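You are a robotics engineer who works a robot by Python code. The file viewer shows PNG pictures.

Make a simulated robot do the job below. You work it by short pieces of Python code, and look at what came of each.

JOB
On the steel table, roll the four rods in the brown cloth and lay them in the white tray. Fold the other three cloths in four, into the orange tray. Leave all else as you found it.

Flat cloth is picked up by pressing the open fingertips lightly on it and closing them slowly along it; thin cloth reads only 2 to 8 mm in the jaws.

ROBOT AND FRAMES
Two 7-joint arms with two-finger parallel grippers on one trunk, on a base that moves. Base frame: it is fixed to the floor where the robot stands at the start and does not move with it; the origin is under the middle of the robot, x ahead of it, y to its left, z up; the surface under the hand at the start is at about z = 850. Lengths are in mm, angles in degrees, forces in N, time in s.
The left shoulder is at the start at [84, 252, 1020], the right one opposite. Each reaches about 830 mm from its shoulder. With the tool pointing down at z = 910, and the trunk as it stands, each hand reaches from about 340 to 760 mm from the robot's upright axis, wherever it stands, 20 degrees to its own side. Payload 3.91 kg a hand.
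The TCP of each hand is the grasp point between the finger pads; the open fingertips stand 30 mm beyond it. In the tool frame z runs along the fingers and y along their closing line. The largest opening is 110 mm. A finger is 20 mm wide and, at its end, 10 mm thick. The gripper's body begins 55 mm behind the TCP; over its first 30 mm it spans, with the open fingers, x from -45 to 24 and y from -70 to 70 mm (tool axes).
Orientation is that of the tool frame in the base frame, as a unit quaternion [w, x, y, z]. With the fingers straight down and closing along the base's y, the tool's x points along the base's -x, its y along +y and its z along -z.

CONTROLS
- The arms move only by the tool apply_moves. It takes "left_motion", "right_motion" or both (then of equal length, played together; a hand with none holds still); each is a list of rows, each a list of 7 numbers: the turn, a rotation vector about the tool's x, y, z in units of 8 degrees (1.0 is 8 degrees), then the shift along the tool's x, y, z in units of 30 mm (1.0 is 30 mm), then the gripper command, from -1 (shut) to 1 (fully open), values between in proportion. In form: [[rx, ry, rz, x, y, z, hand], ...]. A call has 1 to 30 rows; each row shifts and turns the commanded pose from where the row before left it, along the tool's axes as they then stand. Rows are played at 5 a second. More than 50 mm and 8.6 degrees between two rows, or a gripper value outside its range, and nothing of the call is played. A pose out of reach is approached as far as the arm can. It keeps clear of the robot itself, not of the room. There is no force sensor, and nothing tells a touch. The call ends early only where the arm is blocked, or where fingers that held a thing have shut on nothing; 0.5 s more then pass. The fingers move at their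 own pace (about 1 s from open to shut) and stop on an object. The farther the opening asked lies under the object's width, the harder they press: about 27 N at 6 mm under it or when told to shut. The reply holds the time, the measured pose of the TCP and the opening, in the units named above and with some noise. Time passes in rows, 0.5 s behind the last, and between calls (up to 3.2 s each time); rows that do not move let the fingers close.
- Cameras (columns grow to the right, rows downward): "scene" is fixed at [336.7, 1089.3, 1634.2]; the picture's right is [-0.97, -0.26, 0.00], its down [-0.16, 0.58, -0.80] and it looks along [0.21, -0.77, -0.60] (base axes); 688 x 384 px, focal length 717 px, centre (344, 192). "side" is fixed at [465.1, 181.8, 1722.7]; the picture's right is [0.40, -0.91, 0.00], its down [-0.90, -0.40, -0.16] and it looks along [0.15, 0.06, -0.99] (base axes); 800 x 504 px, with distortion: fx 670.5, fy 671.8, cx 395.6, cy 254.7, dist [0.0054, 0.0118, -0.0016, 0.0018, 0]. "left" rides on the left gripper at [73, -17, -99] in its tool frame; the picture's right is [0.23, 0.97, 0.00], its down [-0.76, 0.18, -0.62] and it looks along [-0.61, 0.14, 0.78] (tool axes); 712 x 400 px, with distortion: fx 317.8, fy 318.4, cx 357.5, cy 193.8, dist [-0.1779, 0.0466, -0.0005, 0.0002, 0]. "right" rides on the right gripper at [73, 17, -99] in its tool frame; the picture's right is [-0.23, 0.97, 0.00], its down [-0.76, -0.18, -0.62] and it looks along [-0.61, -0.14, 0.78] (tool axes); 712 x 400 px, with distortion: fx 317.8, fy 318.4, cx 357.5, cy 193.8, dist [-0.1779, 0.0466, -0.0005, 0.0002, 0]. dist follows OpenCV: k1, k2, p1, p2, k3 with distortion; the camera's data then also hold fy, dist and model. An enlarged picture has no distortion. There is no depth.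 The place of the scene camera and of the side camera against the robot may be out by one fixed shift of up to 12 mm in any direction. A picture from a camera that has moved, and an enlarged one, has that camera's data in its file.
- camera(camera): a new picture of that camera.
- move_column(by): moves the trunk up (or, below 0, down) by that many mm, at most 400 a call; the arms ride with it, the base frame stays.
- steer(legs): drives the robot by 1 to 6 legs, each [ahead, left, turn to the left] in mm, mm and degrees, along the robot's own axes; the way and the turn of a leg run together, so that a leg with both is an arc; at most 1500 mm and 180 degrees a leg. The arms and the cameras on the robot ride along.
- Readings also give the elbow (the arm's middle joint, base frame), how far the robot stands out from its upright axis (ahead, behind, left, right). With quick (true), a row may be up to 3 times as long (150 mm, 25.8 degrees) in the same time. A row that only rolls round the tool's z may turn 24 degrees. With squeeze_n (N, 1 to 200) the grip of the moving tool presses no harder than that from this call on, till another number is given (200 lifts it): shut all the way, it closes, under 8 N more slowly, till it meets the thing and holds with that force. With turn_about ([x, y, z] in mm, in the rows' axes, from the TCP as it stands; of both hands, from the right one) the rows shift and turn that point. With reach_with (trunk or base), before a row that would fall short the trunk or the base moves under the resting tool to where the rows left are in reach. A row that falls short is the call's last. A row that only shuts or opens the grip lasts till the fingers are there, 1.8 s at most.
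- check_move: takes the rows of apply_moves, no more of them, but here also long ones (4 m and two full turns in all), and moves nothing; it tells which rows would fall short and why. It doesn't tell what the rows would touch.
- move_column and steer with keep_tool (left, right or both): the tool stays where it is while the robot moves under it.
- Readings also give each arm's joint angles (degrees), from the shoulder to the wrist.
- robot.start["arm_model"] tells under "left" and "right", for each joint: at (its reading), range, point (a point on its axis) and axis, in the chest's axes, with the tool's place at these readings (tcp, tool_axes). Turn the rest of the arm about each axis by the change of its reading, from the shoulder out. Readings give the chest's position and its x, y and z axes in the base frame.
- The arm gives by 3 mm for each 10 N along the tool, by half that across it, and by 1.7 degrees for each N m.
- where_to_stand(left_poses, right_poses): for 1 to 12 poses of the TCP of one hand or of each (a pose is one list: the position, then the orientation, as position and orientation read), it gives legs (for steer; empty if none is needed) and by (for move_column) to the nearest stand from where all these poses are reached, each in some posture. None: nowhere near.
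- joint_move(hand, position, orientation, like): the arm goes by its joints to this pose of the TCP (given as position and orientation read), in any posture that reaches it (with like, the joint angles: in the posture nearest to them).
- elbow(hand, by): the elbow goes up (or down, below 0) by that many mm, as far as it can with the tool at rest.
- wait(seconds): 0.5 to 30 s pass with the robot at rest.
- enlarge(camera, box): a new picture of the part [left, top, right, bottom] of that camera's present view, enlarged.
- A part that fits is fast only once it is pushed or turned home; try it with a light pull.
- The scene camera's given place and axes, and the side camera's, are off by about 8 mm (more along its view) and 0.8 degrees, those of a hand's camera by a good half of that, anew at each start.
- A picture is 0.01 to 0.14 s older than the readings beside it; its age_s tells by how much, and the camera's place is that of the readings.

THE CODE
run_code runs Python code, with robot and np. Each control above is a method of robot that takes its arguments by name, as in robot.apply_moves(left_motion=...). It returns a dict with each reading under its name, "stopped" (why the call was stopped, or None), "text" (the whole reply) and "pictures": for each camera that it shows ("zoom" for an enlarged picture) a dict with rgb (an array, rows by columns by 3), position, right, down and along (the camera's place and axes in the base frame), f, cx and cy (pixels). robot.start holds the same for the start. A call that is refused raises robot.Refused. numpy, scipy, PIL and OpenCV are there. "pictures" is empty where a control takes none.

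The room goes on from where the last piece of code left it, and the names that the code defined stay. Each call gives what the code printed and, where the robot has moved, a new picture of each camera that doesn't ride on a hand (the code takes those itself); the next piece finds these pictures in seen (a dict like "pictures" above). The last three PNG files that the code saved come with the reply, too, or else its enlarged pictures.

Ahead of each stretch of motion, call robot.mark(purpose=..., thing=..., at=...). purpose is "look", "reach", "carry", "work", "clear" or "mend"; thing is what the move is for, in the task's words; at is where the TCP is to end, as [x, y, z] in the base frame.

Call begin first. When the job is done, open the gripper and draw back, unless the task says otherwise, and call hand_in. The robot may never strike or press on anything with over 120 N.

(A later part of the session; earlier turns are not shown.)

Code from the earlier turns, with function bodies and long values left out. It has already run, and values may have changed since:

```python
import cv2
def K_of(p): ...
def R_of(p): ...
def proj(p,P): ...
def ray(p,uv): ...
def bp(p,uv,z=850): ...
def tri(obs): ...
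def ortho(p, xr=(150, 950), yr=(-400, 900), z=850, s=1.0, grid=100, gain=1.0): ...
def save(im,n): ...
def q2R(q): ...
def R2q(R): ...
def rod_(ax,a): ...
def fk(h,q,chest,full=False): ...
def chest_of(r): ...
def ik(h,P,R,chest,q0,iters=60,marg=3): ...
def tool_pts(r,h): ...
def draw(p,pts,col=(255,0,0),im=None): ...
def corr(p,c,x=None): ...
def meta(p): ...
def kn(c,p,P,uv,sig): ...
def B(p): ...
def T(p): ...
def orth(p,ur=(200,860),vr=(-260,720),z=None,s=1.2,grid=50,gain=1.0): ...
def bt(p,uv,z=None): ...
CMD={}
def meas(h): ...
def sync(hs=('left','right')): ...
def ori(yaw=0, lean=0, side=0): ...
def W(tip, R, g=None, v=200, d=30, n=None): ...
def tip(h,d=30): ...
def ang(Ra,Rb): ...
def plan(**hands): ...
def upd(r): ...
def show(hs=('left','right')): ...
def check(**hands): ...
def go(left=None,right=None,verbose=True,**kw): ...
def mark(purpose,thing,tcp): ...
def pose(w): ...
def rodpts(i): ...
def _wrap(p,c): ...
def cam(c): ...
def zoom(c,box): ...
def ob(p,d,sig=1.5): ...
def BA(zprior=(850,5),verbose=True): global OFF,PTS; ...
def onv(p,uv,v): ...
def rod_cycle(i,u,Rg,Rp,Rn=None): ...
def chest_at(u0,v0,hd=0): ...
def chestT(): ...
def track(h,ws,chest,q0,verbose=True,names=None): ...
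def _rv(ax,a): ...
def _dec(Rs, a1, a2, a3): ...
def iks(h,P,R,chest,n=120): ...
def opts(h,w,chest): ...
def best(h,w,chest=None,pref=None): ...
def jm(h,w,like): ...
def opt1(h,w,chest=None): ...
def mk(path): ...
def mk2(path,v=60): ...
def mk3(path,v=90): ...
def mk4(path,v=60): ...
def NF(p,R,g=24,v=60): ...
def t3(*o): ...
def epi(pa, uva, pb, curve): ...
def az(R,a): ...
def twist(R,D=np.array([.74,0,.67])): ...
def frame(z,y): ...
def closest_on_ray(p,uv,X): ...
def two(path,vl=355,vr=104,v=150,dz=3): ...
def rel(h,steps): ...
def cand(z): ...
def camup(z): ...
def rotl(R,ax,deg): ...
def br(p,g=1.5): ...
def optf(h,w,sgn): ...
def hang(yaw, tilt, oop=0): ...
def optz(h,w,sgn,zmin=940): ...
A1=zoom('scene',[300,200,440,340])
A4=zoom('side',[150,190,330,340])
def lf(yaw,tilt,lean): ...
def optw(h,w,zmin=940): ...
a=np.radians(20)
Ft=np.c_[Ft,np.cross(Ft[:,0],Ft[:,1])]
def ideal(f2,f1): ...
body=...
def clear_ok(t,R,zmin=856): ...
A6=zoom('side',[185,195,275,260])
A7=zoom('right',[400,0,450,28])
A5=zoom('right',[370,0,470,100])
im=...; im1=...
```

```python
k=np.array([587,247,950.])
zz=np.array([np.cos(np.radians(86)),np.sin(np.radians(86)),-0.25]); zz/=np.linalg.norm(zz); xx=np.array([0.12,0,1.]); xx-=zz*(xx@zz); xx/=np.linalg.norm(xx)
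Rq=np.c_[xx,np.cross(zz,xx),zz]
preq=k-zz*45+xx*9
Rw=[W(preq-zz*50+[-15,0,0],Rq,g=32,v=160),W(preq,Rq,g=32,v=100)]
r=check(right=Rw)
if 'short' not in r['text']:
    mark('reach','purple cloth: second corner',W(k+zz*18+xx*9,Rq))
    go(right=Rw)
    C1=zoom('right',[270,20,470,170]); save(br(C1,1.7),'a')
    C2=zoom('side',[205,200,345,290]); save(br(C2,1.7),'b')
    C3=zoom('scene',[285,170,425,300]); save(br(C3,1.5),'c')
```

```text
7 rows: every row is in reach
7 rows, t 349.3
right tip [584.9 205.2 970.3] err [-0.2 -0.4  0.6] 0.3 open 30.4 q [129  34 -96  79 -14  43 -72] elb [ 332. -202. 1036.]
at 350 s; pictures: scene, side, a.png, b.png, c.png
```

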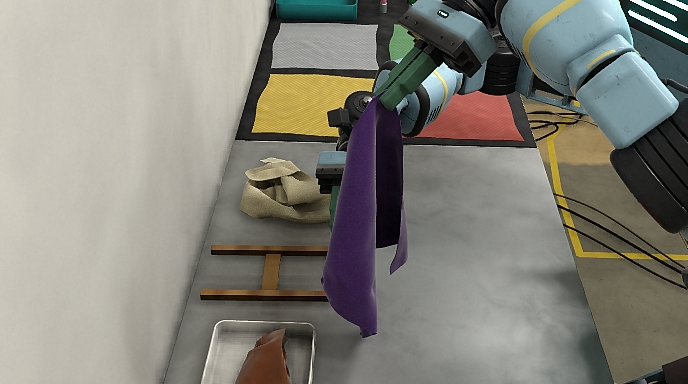

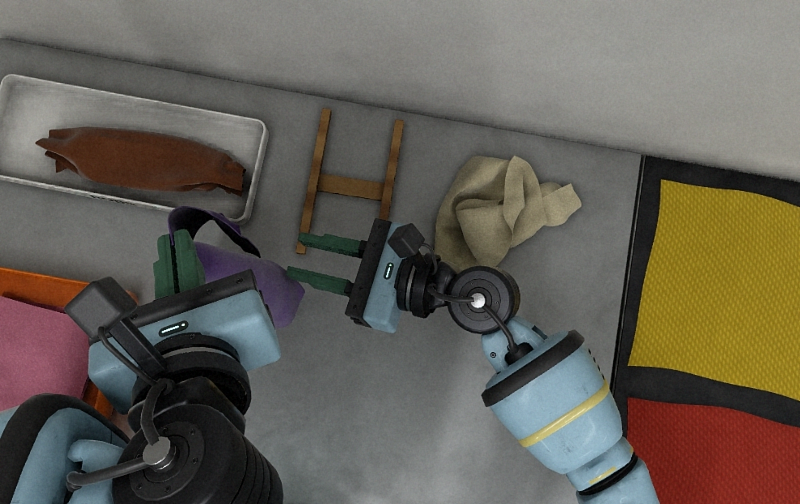

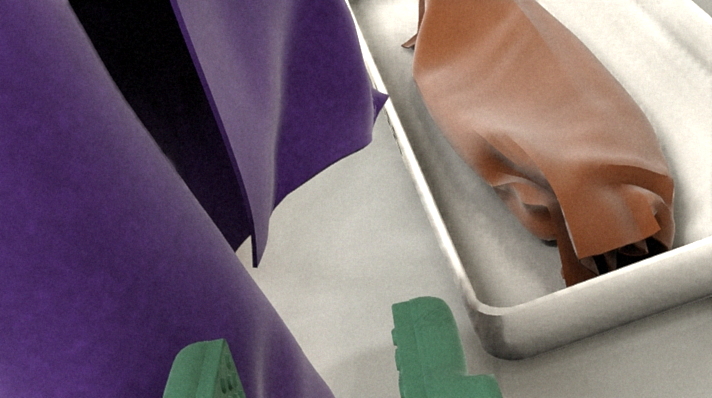

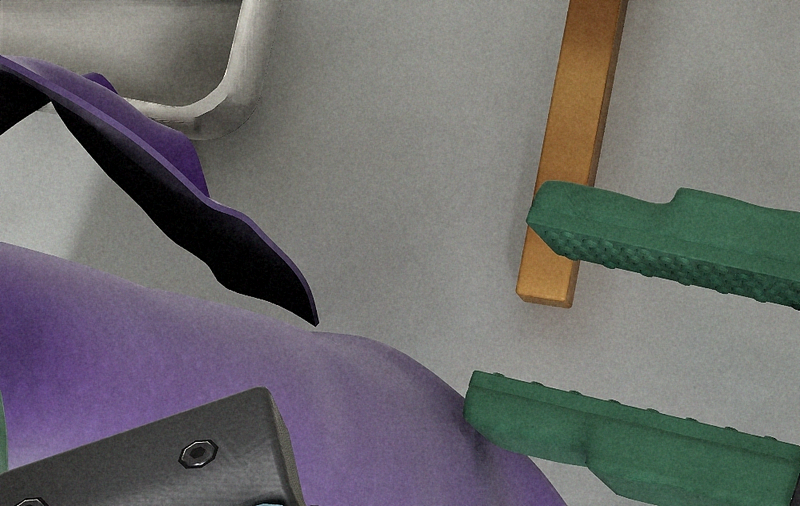

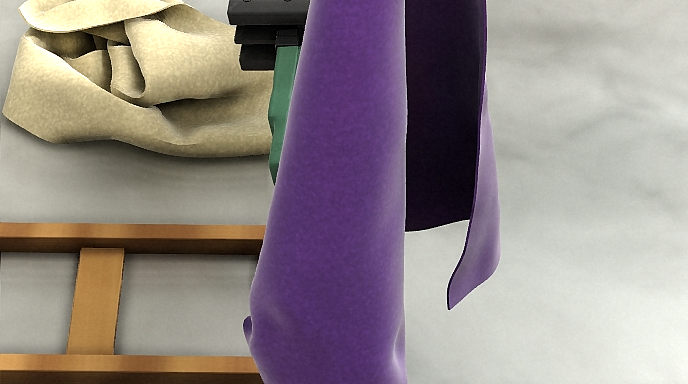

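```python
p,R=meas('right'); t=p+R[:,2]*30
k=t3((C1,(256,267)),(C2,(317,325)))
o=t3((C1,(392,305)),(C2,(527,220))); i_=t3((C1,(224,339)),(C2,(475,372)))
print('corner',(R.T@(k-t)).round(1),'outer',(R.T@(o-t)).round(1),'inner',(R.T@(i_-t)).round(1))
for uv in [(300,310),(225,285),(210,262)]:
    X=epi(C2,uv,C1,[(256,267),(266,245),(273,210),(320,175),(370,143)]); print('  low',(R.T@(X-t)).round(1))
for uv in [(250,235),(235,170),(210,100)]:
    X=epi(C1,uv,C2,[(317,325),(313,295),(295,260),(245,215),(208,200),(150,145)]); print('  top',(R.T@(X-t)).round(1))
for uv in [(235,252),(270,300),(305,352),(335,398)]:
    print(uv,[ (R.T@(bt(C1,uv,z)[0]-t)).round() for z in (975,960,945,930)])
for uv in [(200,295),(310,333),(380,340),(450,385)]:
    print('side',uv,[ (R.T@(bt(C2,uv,z)[0]-t)).round() for z in (960,930,900)])
C4=zoom('side',[205,200,345,290]); print(np.abs(C4['rgb'].astype(int)-C2['rgb']).mean())
```

```text
[578.7 239.7 971.3] [3.2 3.2]
[605.3 200.9 981.1] [3.7 3.7]
[574.2 203.8 985.2] [2.6 2.6]
corner [ 8.1 -9.4 32.8] outer [12.3 19.3 -5.4] inner [ 12.6 -12.2  -5.6]
[583.3 243.2 978.4] 0.0
  low [16.4 -6.1 34.8]
[586.6 261.3 969.4] 0.1
  low [12.4 -3.5 54.7]
[590.9 265.6 968.1] 0.0
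  low [12.7  0.5 59.5]
[579.4 238.5 979.5] 1.5
  top [15.8 -9.6 29.7]
[581.6 236.3 994.9] 0.0
  top [30.5 -9.1 24. ]
[ 583.5  234.5 1009.9] 0.0
  top [44.7 -8.9 18.7]
(235, 252) [array([ 11., -16.,  32.]), array([  1., -21.,  57.]), array([ -9., -26.,  82.]), array([-19., -32., 107.])]
(270, 300) [array([ 7., -8., 13.]), array([ -3., -12.,  35.]), array([-14., -16.,  57.]), array([-24., -20.,  79.])]
(305, 352) [array([ 4., -1., -4.]), array([-7., -4., 16.]), array([-18.,  -7.,  35.]), array([-30., -10.,  54.])]
(335, 398) [array([  1.,   3., -17.]), array([-10.,   1.,   1.]), array([-22.,  -1.,  18.]), array([-33.,  -3.,  35.])]
side (200, 295) [array([ 5., -5., 64.]), array([-22.,   2.,  79.]), array([-48.,   8.,  94.])]
side (310, 333) [array([-1., -6., 40.]), array([-28.,   0.,  54.]), array([-55.,   6.,  69.])]
side (380, 340) [array([-4., -4., 26.]), array([-31.,   3.,  40.]), array([-58.,   9.,  54.])]
side (450, 385) [array([-9., -9., 11.]), array([-36.,  -2.,  24.]), array([-63.,   4.,  37.])]
2.6913908102766797
at 350 s; pictures: 616_zoom.png
```

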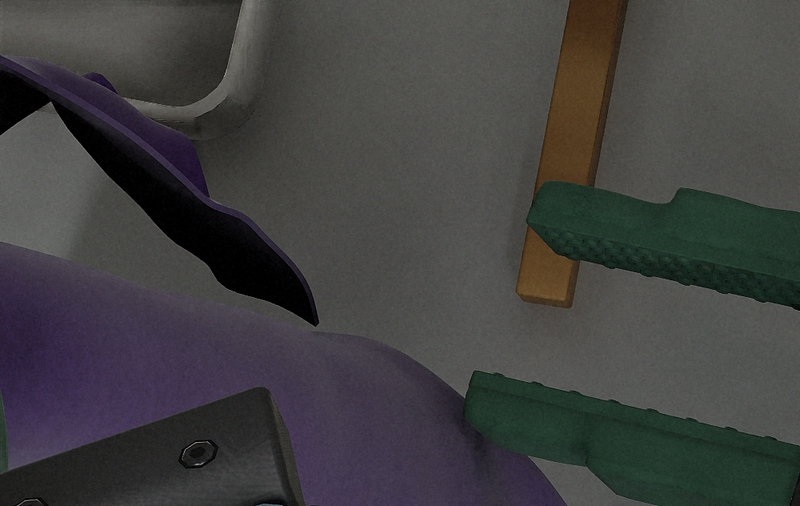

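```python
pc,Rc=CMD['right']; tc=pc+Rc[:,2]*30
K=tc+Rc@np.array([5.7,-13,38.3])
Rq2=rotl(rotl(Rc,(1,0,0),11),(0,0,1),-6); print(Rq2.round(2))
p1=K-Rq2@np.array([-7.5,-10.5,9])
mark('reach','purple cloth: second corner',W(K-Rq2@np.array([-7.5,-10.5,-18]),Rq2))
go(right=[W(p1,Rq2,g=30,v=45)])
C1=zoom('right',[290,70,430,190]); save(br(C1,1.8),'a')
C2=zoom('side',[215,210,315,275]); save(br(C2,1.8),'b')
```

```text
[[ 0.04  0.99 -0.12]
 [ 0.22  0.11  0.97]
 [ 0.97 -0.06 -0.22]]
4 rows, t 350.9
right tip [587.  239.4 976.5] err [-0.1  0.1  0.4] 0.8 open 30.4 q [126  23 -91  61 -13  60 -80] elb [ 357. -142. 1023.]
at 352 s; pictures: scene, side, a.png, b.png
```

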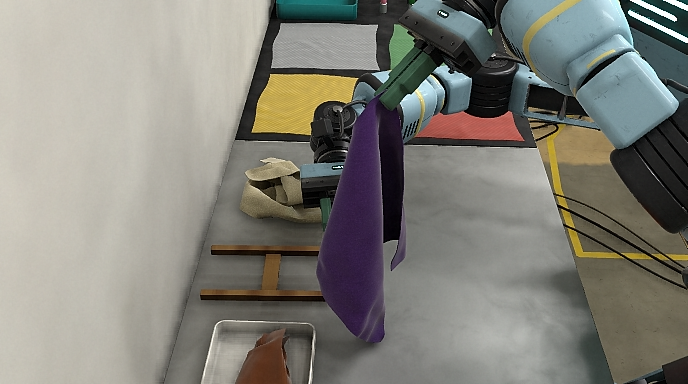

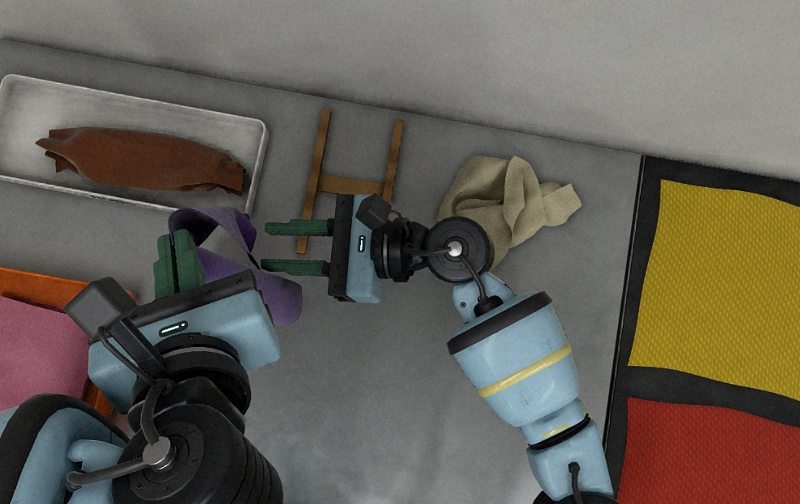

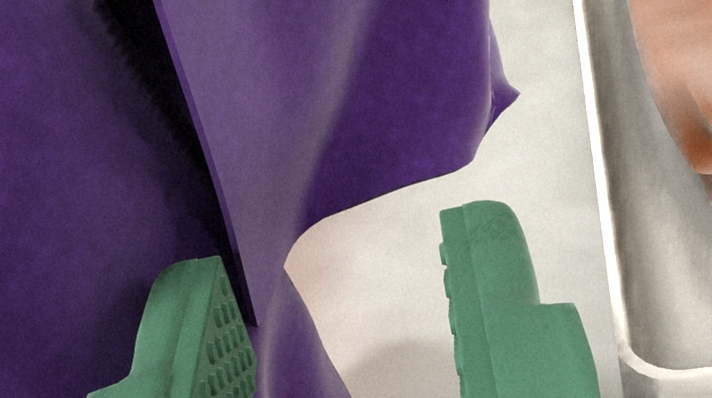

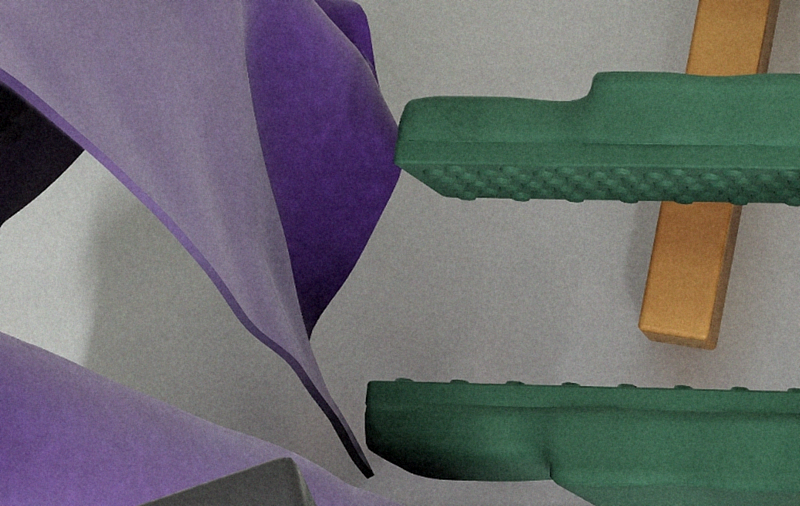

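```python
C1=zoom('right',[270,50,470,200]); save(br(C1,1.8),'a')
C2=zoom('side',[180,190,330,330]); save(br(C2,1.8),'b')
C3=zoom('scene',[285,190,425,350]); save(br(C3,1.6),'c')
```

```text
at 357 s; pictures: a.png, b.png, c.png
```

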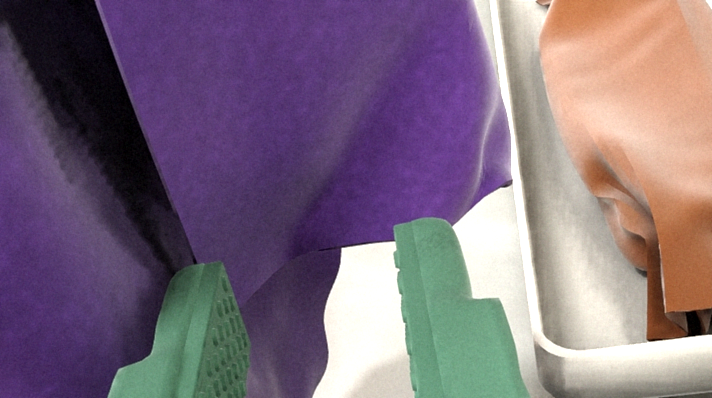

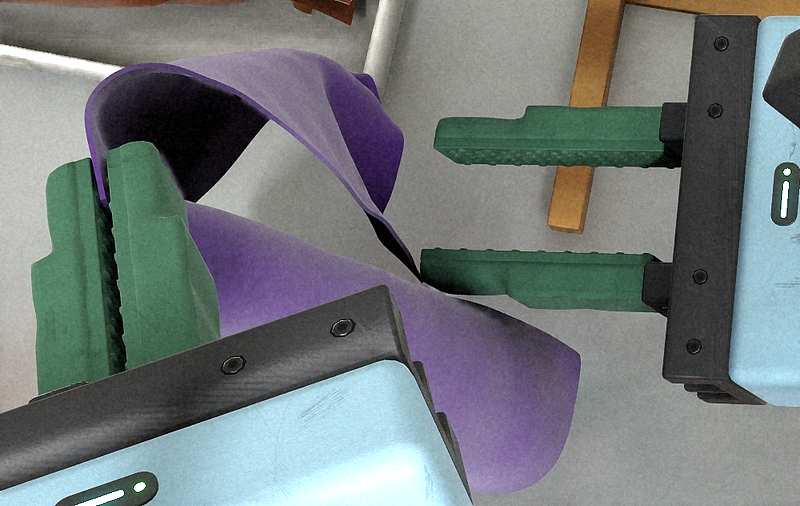

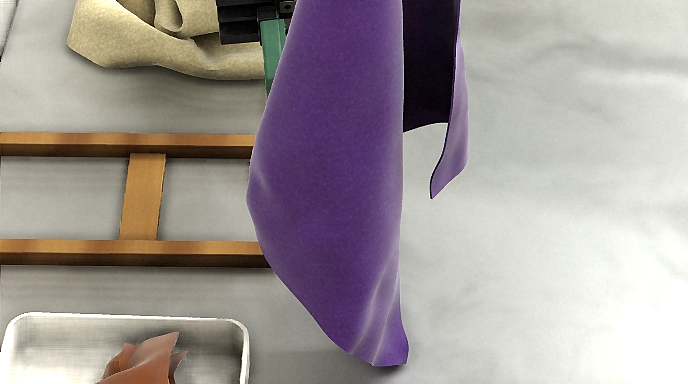

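```python
Rq3=rotl(Rq2,(1,0,0),-7); print(Rq3[:,2].round(2))
p2=p1-Rq2[:,2]*30+np.array([0,0,48])
mark('mend','purple cloth: second corner',W(p2,Rq3))
go(right=[W(p1-Rq2[:,2]*16+np.array([2,0,8]),Rq2,g=30,v=80),W(p2,Rq3,g=34,v=90)])
C1=zoom('right',[240,30,480,230]); save(br(C1,1.8),'a')
C2=zoom('side',[180,190,330,330]); save(br(C2,1.8),'b')
```

```text
[-0.    0.98 -0.22]
5 rows, t 357.9
right tip [ 590.   210.5 1030.7] err [-1.   0.3  0.3] 0.5 open 33.6 q [132  30 -93  70 -13  52 -74] elb [ 339. -180. 1060.]
at 358 s; pictures: scene, side, a.png, b.png
```

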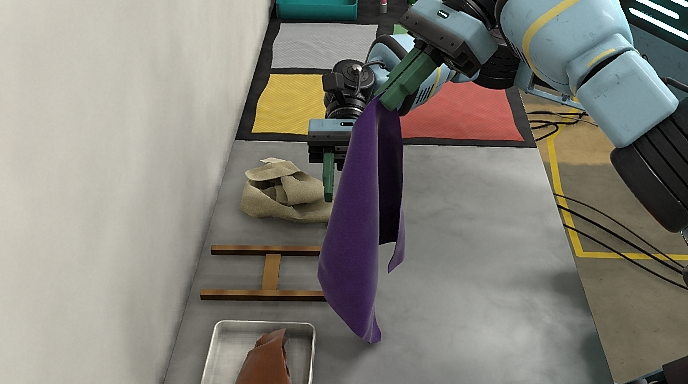

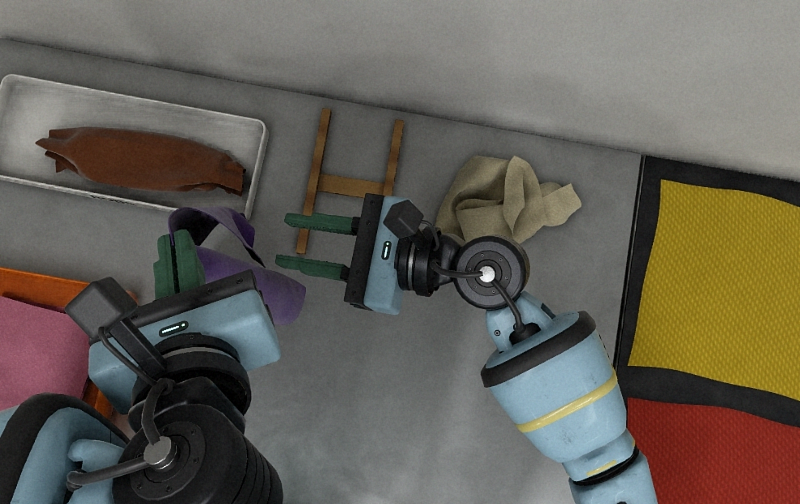

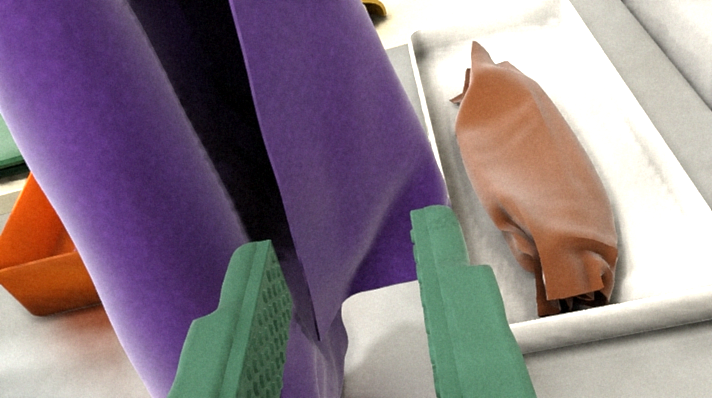

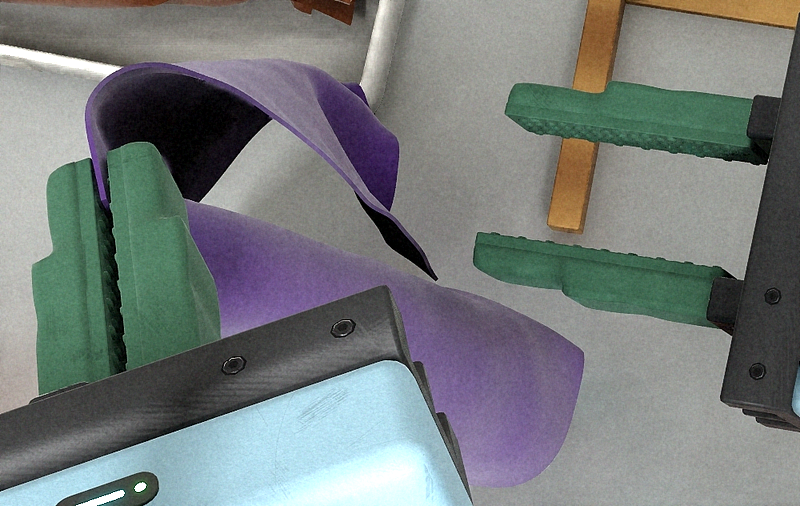

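```python
p,R=meas('right'); t=p+R[:,2]*30
k=t3((C1,(318,338)),(C2,(437,279)))
o=t3((C1,(411,212)),(C2,(505,113))); i_=t3((C1,(271,240)),(C2,(477,233)))
bias=((R.T@(o-t)-[10,16.8,0])+(R.T@(i_-t)-[10,-16.8,0]))/2; print('bias',bias.round(1))
print('corner',(R.T@(k-t)-bias).round(1))
E=[k-R@bias]
for uv in [(305,285),(290,235),(275,175),(258,120),(245,60),(231,0)]:
    X=epi(C1,uv,C2,[(437,279),(425,255),(390,218),(360,190),(325,150),(270,115),(200,75)]); E.append(X-R@bias); print('  top',(R.T@(X-t)-bias).round(1))
print(np.round(E,1))
for uv in [(135,0),(190,120),(240,230),(300,330)]:
    X=epi(C1,uv,C2,[(190,202),(300,232),(400,268),(450,290),(520,315),(583,350)]); print('  mid',(R.T@(X-t)-bias).round(1))
```

```text
[569.4 230.  978.3] [2.6 2.6]
[ 611.9  207.4 1042.9] [3.5 3.5]
[ 577.6  207.5 1044.3] [2.3 2.3]
bias [ 2.1  4.3 -5.9]
corner [-49.4 -23.2  36.7]
[ 571.5  227.7 1005.3] 0.0
  top [-23.5 -22.   28.5]
[ 573.9  227.3 1026.3] 0.1
  top [ -3.1 -20.3  23.4]
[ 576.4  229.6 1044.8] 0.1
  top [ 15.6 -18.4  21.5]
[ 577.7  230.3 1060.2] 0.0
  top [ 30.7 -17.5  18.8]
[ 579.6  232.8 1073.4] 0.0
  top [ 44.2 -16.   18.3]
[ 581.3  234.6 1085.2] 0.0
  top [ 56.2 -14.7  17.4]
[[ 565.   235.4  975.1]
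 [ 567.   233.1 1002.1]
 [ 569.4  232.6 1023.1]
 [ 571.9  234.9 1041.6]
 [ 573.2  235.7 1057. ]
 [ 575.2  238.1 1070.2]
 [ 576.8  239.9 1082. ]]
[ 563.5  231.4 1091.5] 0.1
  mid [ 61.1 -32.7  13.1]
[ 564.1  225.7 1067. ] 0.1
  mid [ 36.  -31.3  12.9]
[ 564.4  220.  1037.8] 0.0
  mid [  6.2 -30.1  13.8]
[566.5 219.4 994.9] 0.1
  mid [-35.7 -26.6  22.7]
at 358 s; pictures: none, as the robot has not moved
```

```python
zz=np.array([np.cos(np.radians(97)),np.sin(np.radians(97)),-0.23]); zz/=np.linalg.norm(zz); xx=np.array([0.06,0,1.]); xx-=zz*(xx@zz); xx/=np.linalg.norm(xx)
Rq4=np.c_[xx,np.cross(zz,xx),zz]
pe=np.array([582.,252,1048])
Rw=[W(pe-zz*30,Rq4,g=28,v=70),W(pe,Rq4,g=28,v=55)]
r=check(right=Rw)
if 'short' not in r['text']:
    mark('reach','purple cloth: second corner',W([583,252,979],Rq4))
    go(right=Rw)
    C1=zoom('right',[250,60,470,230]); save(br(C1,1.8),'a')
    C2=zoom('side',[170,190,310,300]); save(br(C2,1.8),'b')
```

```text
5 rows: every row is in reach
5 rows, t 359.9
right tip [ 581.3  251.8 1048.6] err [-0.6 -0.3  0.5] 0.5 open 27.5 q [132  22 -91  62 -13  59 -73] elb [ 355. -135. 1066.]
at 361 s; pictures: scene, side, a.png, b.png
```

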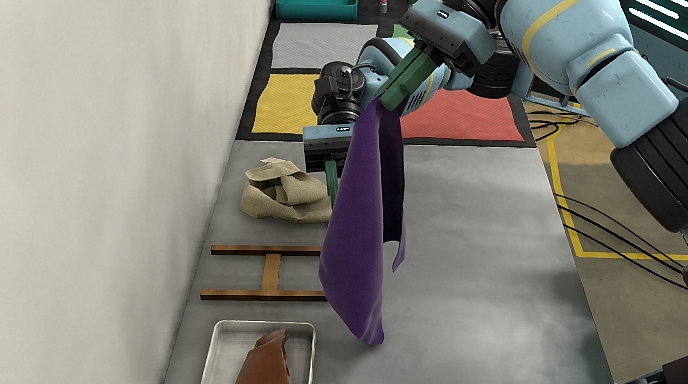

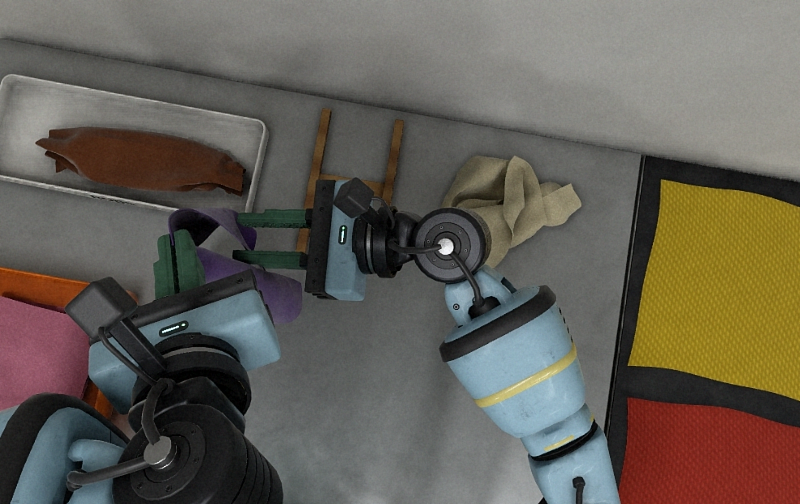

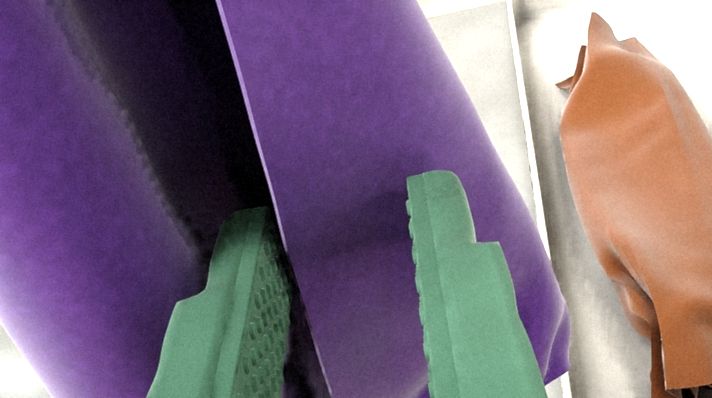

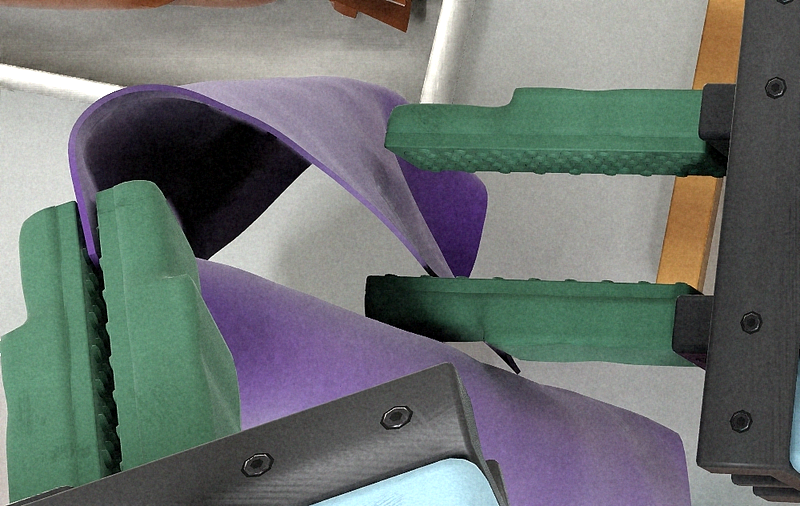

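```python
pf=np.array([583.5,254,982])
go(right=[W(pf,Rq4,g=28,v=55)])
C1=zoom('right',[270,80,450,210]); save(br(C1,1.8),'a')
C2=zoom('side',[200,200,310,285]); save(br(C2,1.8),'b')
```

```text
7 rows, t 362.8
right tip [583.  253.6 982.2] err [-0.4 -0.4  0.1] 0.4 open 27.5 q [127  22 -92  63 -12  57 -79] elb [ 358. -138. 1031.]
at 363 s; pictures: scene, side, a.png, b.png
```

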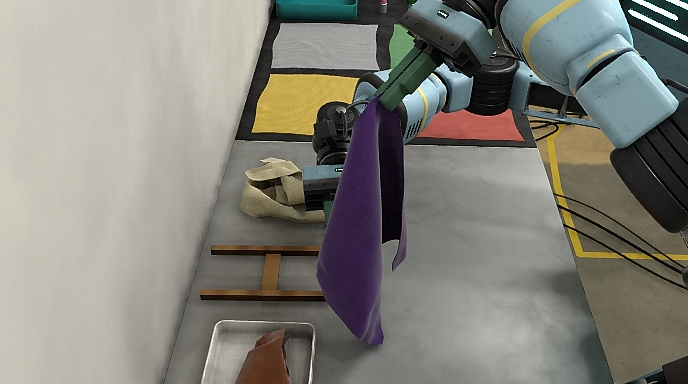

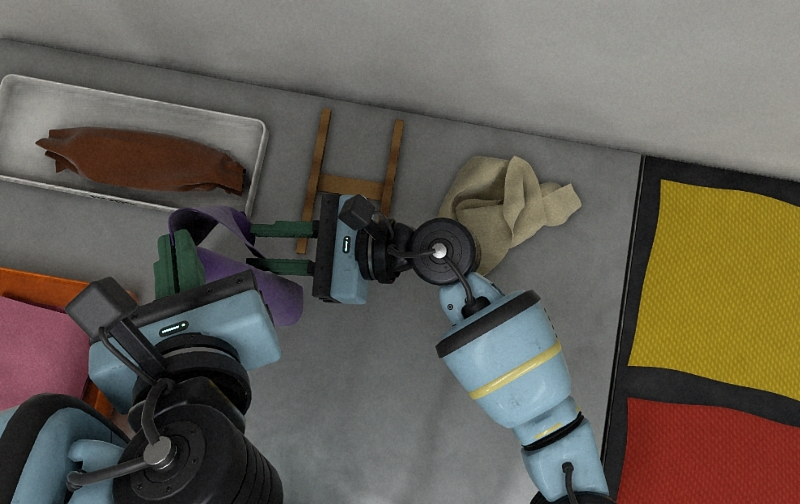

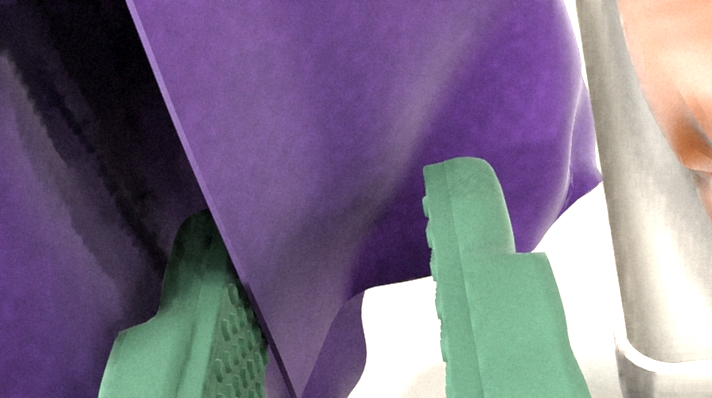

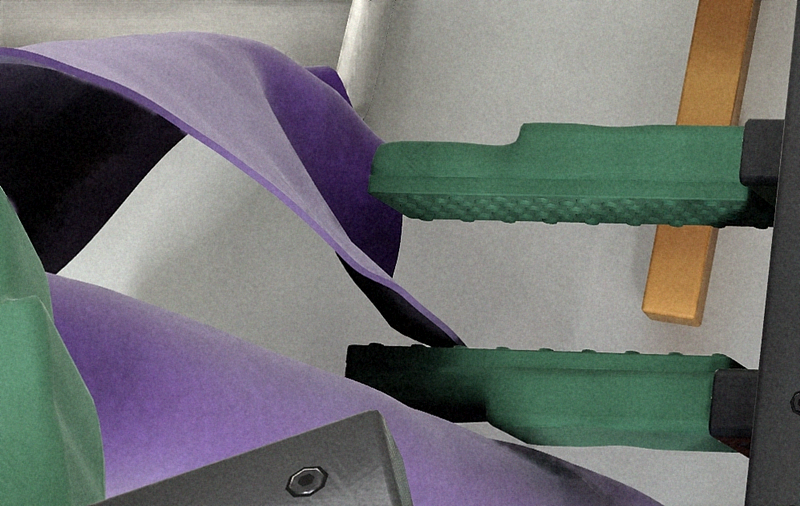

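```python
C1=zoom('right',[290,130,420,250]); im=br(C1,1.8)
p,R=meas('right'); t=p+R[:,2]*30
im=draw(C1,[B(t+R@np.array([x,-13.7,-d])) for x in (10,0,-10) for d in (0,10,20,30)],(255,0,0),im)
save(im,'a')
```

```text
at 363 s; pictures: a.png
```

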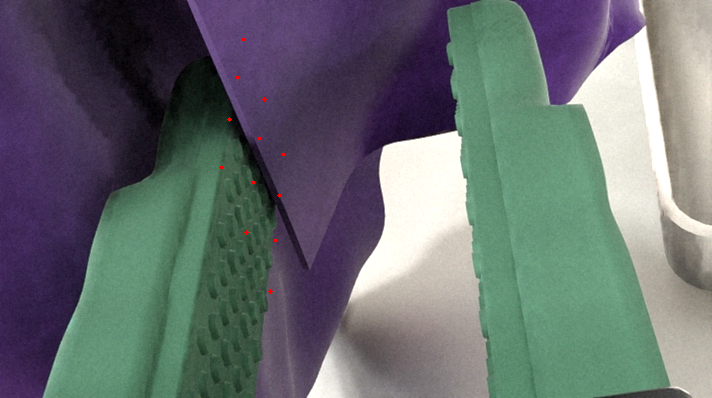

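```python
pg=pf+Rq4@np.array([-14,0.5,5])
go(right=[W(pg,Rq4,g=24,v=45)])
C1=zoom('right',[290,110,420,230]); save(br(C1,1.8),'a')
C2=zoom('side',[215,215,305,275]); save(br(C2,1.8),'b')
```

```text
2 rows, t 363.9
right tip [582.  255.4 968.1] err [-0.8 -0.3  0.7] 0.5 open 24.4 q [125  22 -92  63 -13  57 -80] elb [ 358. -137. 1023.]
at 364 s; pictures: scene, side, a.png, b.png
```

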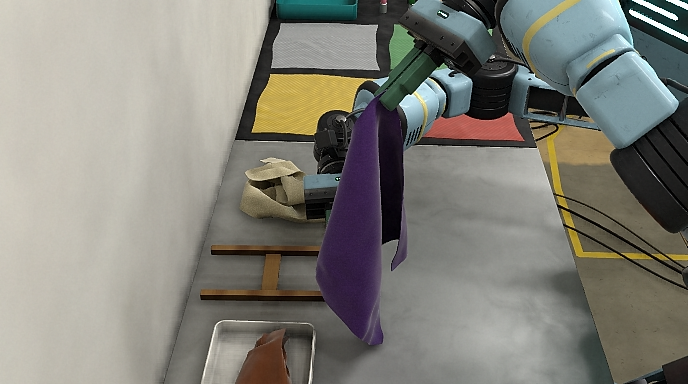

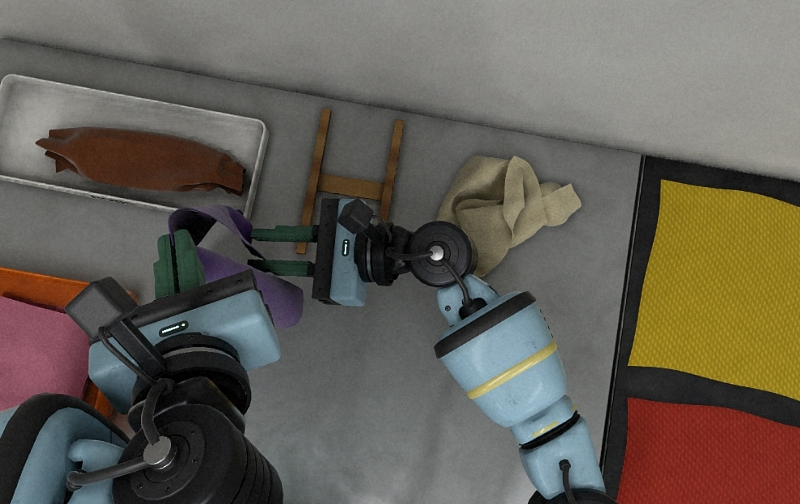

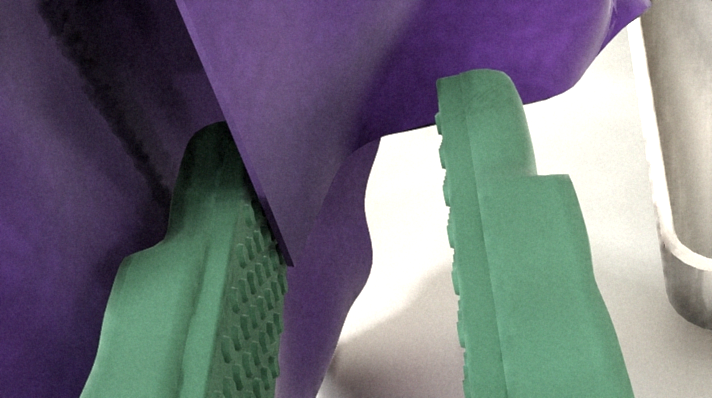

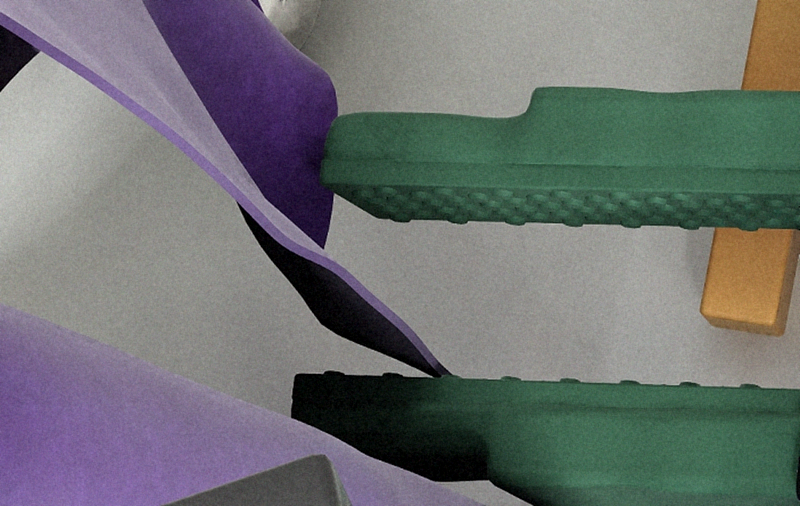

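```python
ph=pg+Rq4@np.array([-2,-3,3])
go(right=[W(ph,Rq4,g=0,n=4),W(ph,Rq4,g=0,n=1)])
C1=zoom('right',[290,110,420,230]); save(br(C1,1.8),'a')
C2=zoom('side',[215,215,305,275]); save(br(C2,1.8),'b')
```

```text
5 rows, t 370.4
right tip [579.  257.4 965.5] err [-0.4 -0.4  0.6] 0.5 open 2.0 q [125  22 -92  64 -13  56 -80] elb [ 358. -139. 1022.]
at 370 s; pictures: scene, side, a.png, b.png
```

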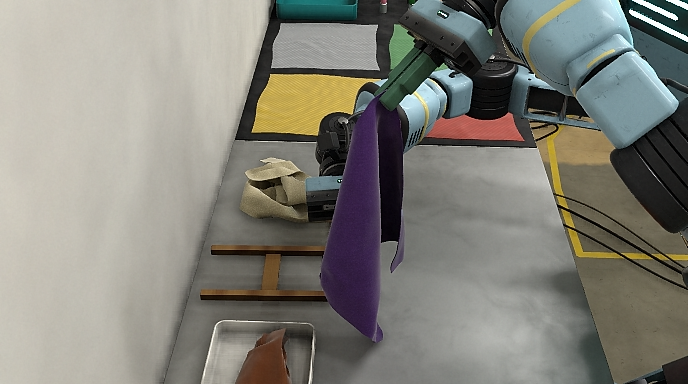

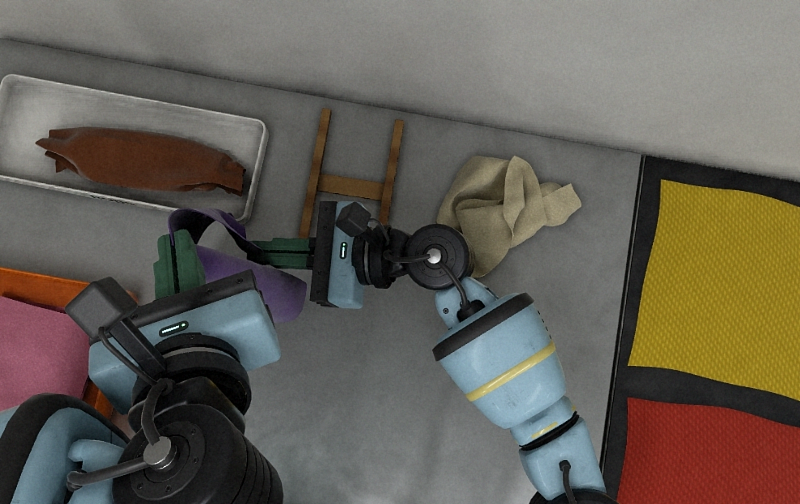

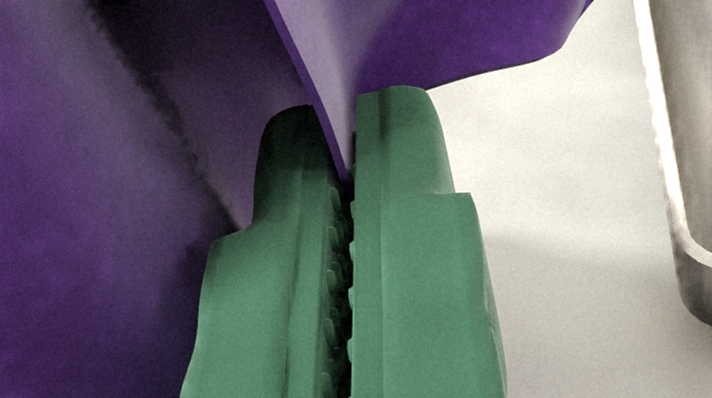

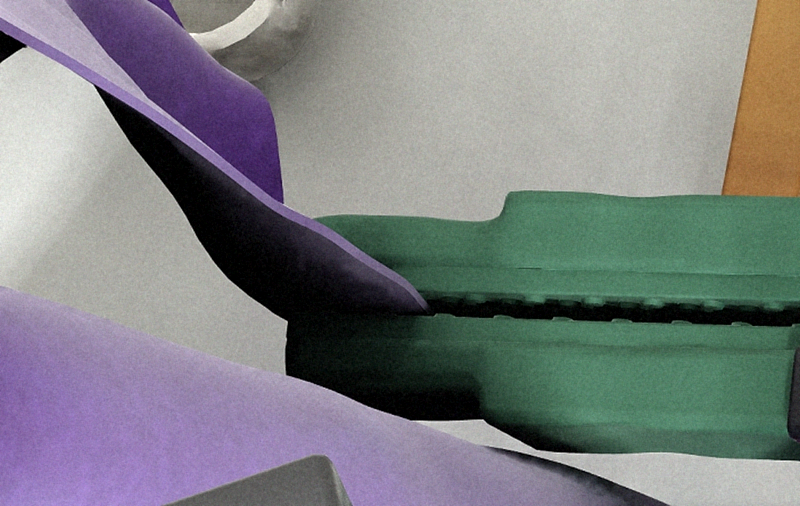

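```python
Lw=[W([545,275,1195],hang(-175,50,-4),g=0,v=120),W([525,315,1170],lf(-198,47,0),v=120),W([508,342,1147],lf(-217,45,0),v=120),W([500,350,1137],lf(-227,45,3),v=80)]
Rw=[W([575,200,985],Rq4,g=0,v=120),W([545,150,1030],ori(-88,2,55),v=120),W([515,118,1090],ori(-90,5,32),v=120),W([502,108,1128],ori(-90,8,14),v=80)]
r=check(left=Lw,right=Rw)
if 'short' not in r['text']:
    mark('work','purple cloth: spread it between the hands',Rw[-1])
    go(left=Lw,right=Rw)
    pl=cam('left'); pr=cam('right'); save(np.vstack([br(pl,1.3),br(pr,1.3)]),'a')
    A1=zoom('scene',[330,80,550,384]); save(br(A1),'b')
    A2=zoom('side',[60,220,460,480]); save(br(A2),'c')
```

```text
15 rows: every row is in reach
15 rows, t 373.9
left tip [ 499.5  350.6 1137.1] err [-0.7  0.4  0.1] 0.4 open 2.0 q [ 140   46  -61  105   97  -81 -162] elb [ 273.  685. 1103.]
right tip [ 501.1  107.1 1128.5] err [-0.9 -1.   0.5] 0.5 open 2.0 q [163  26 -94  75 -57  95 -35] elb [ 284. -159. 1214.]
at 375 s; pictures: scene, side, a.png, b.png, c.png
```

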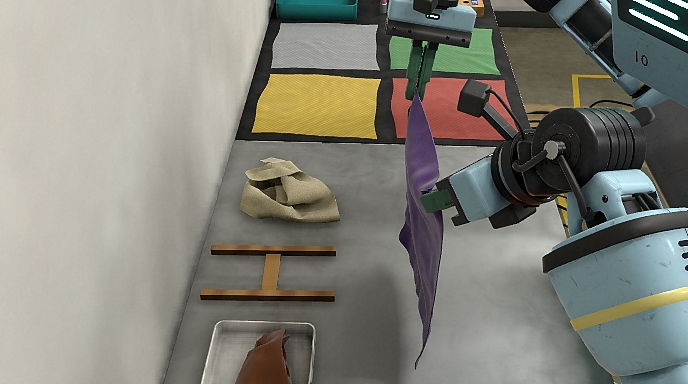

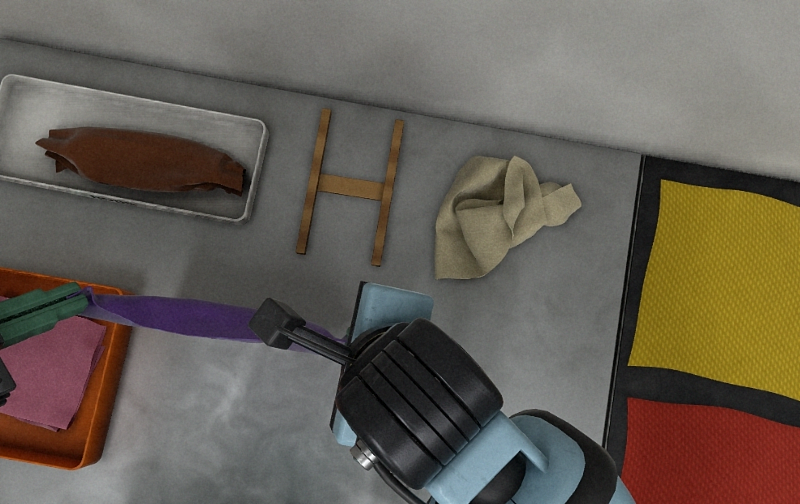

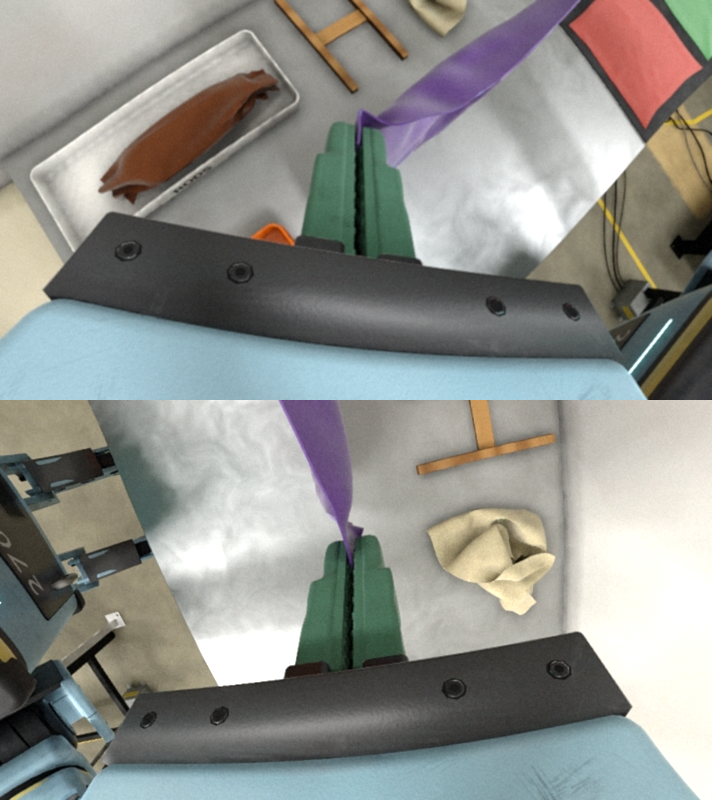

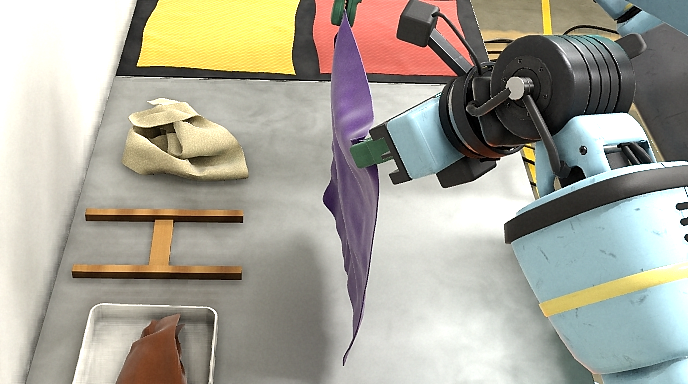

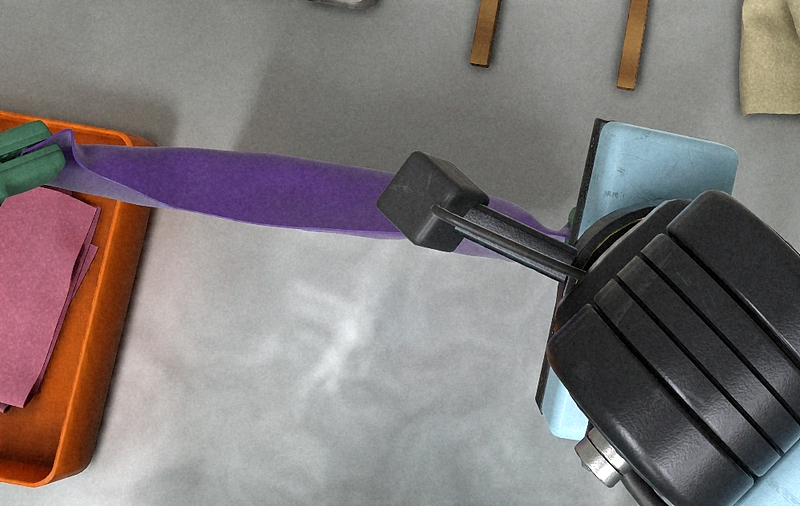

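```python
D1=zoom('scene',[380,210,460,270]); D2=zoom('right',[320,100,400,160]); D3=zoom('scene',[385,320,465,380]); D4=zoom('left',[330,90,450,180])
save(np.vstack([np.hstack([cv2.resize(br(D1),(600,340)),cv2.resize(br(D2),(600,340))]),np.hstack([cv2.resize(br(D3),(600,340)),cv2.resize(br(D4),(600,340))])]),'a')
print(D1['rgb'].shape,D2['rgb'].shape)
```

```text
(384, 688, 3) (398, 712, 3)
at 375 s; pictures: a.png
```

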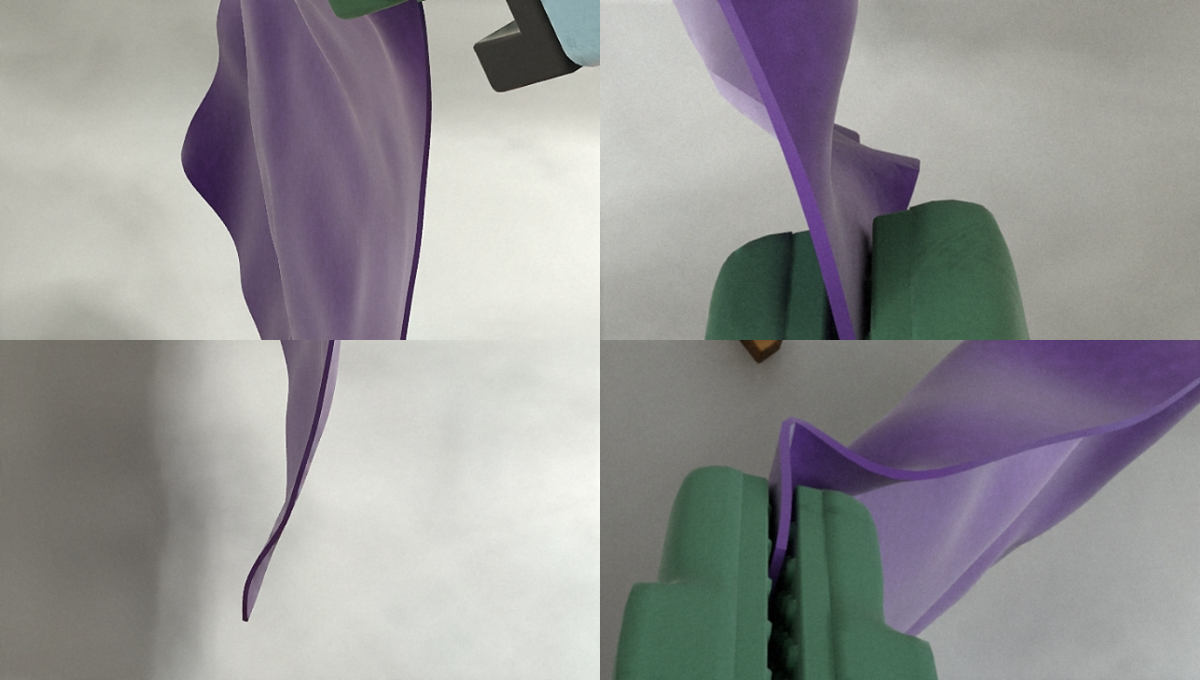

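```python
for z in (860,870,880,890): print(bt(D3,(245/600*688,280/340*384),z)[0].round(1))
u0=502
pp=[(-2,1112,3,-227,45),(-20,1094,2,-227,43),(-60,1050,1,-227,41),(-116,1001,0,-226,39),(-178,958,-2,-225,37)]
Lw=[W([u0+du,354,z+6],lf(yw,tl,l),g=0,v=120) for du,z,l,yw,tl in pp]
Rw=[W([u0+du,103,z-2],ori(-90,l+3,12),g=0,v=120) for du,z,l,yw,tl in pp]
r=check(left=Lw,right=Rw)
pf_=[(365,957,-10,-223,35),(412,940,-20,-221,32),(450,905,-32,-219,28),(470,874,-42,-217,24),(477,861,-45,-216,22)]
Lf=[W([u,354,z],lf(yw,tl,l),g=0,v=120) for u,z,l,yw,tl in pf_]
r=check(left=Lw+Lf)
for w in (Lw[-1],Lf[2],Lf[-1]): print(optw('left',w,900),clear_ok(w['p']+30*w['R'][:,2],w['R']),((w['p']+30*w['R'][:,2]+body@w['R'].T)[:,2].min()))
```

```text
[495.5 357.4 860. ]
[496.5 365.5 870. ]
[497.6 373.6 880. ]
[498.6 381.7 890. ]
14 rows: left hand would fall short: row 13, 14 (row 13: joint 4 at its end (1 is at the shoulder); short by 21.0 mm and 1.0 degrees; the last pose is in reach with the trunk moved by -100.0 mm; with reach_with the robot looks for a place from which the rows are in reach)
25 rows: left hand would fall short: row 13, 14 (row 13: joint 4 at its end (1 is at the shoulder); short by 20.0 mm and 1.0 degrees; another posture of the arm reaches the last pose; with reach_with the robot looks for a place from which the rows are in reach)
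None True 1005.1992989676158
(20, array([ 126,   41,  -77,  100,  111,  -94, -152]), array([ 307.,  659., 1036.])) True 960.1829666341113
(12, array([ 125,   30,  -85,   76,  118, -103, -160]), array([ 341.,  603., 1024.])) True 899.47650970475
at 375 s; pictures: scene, side
```

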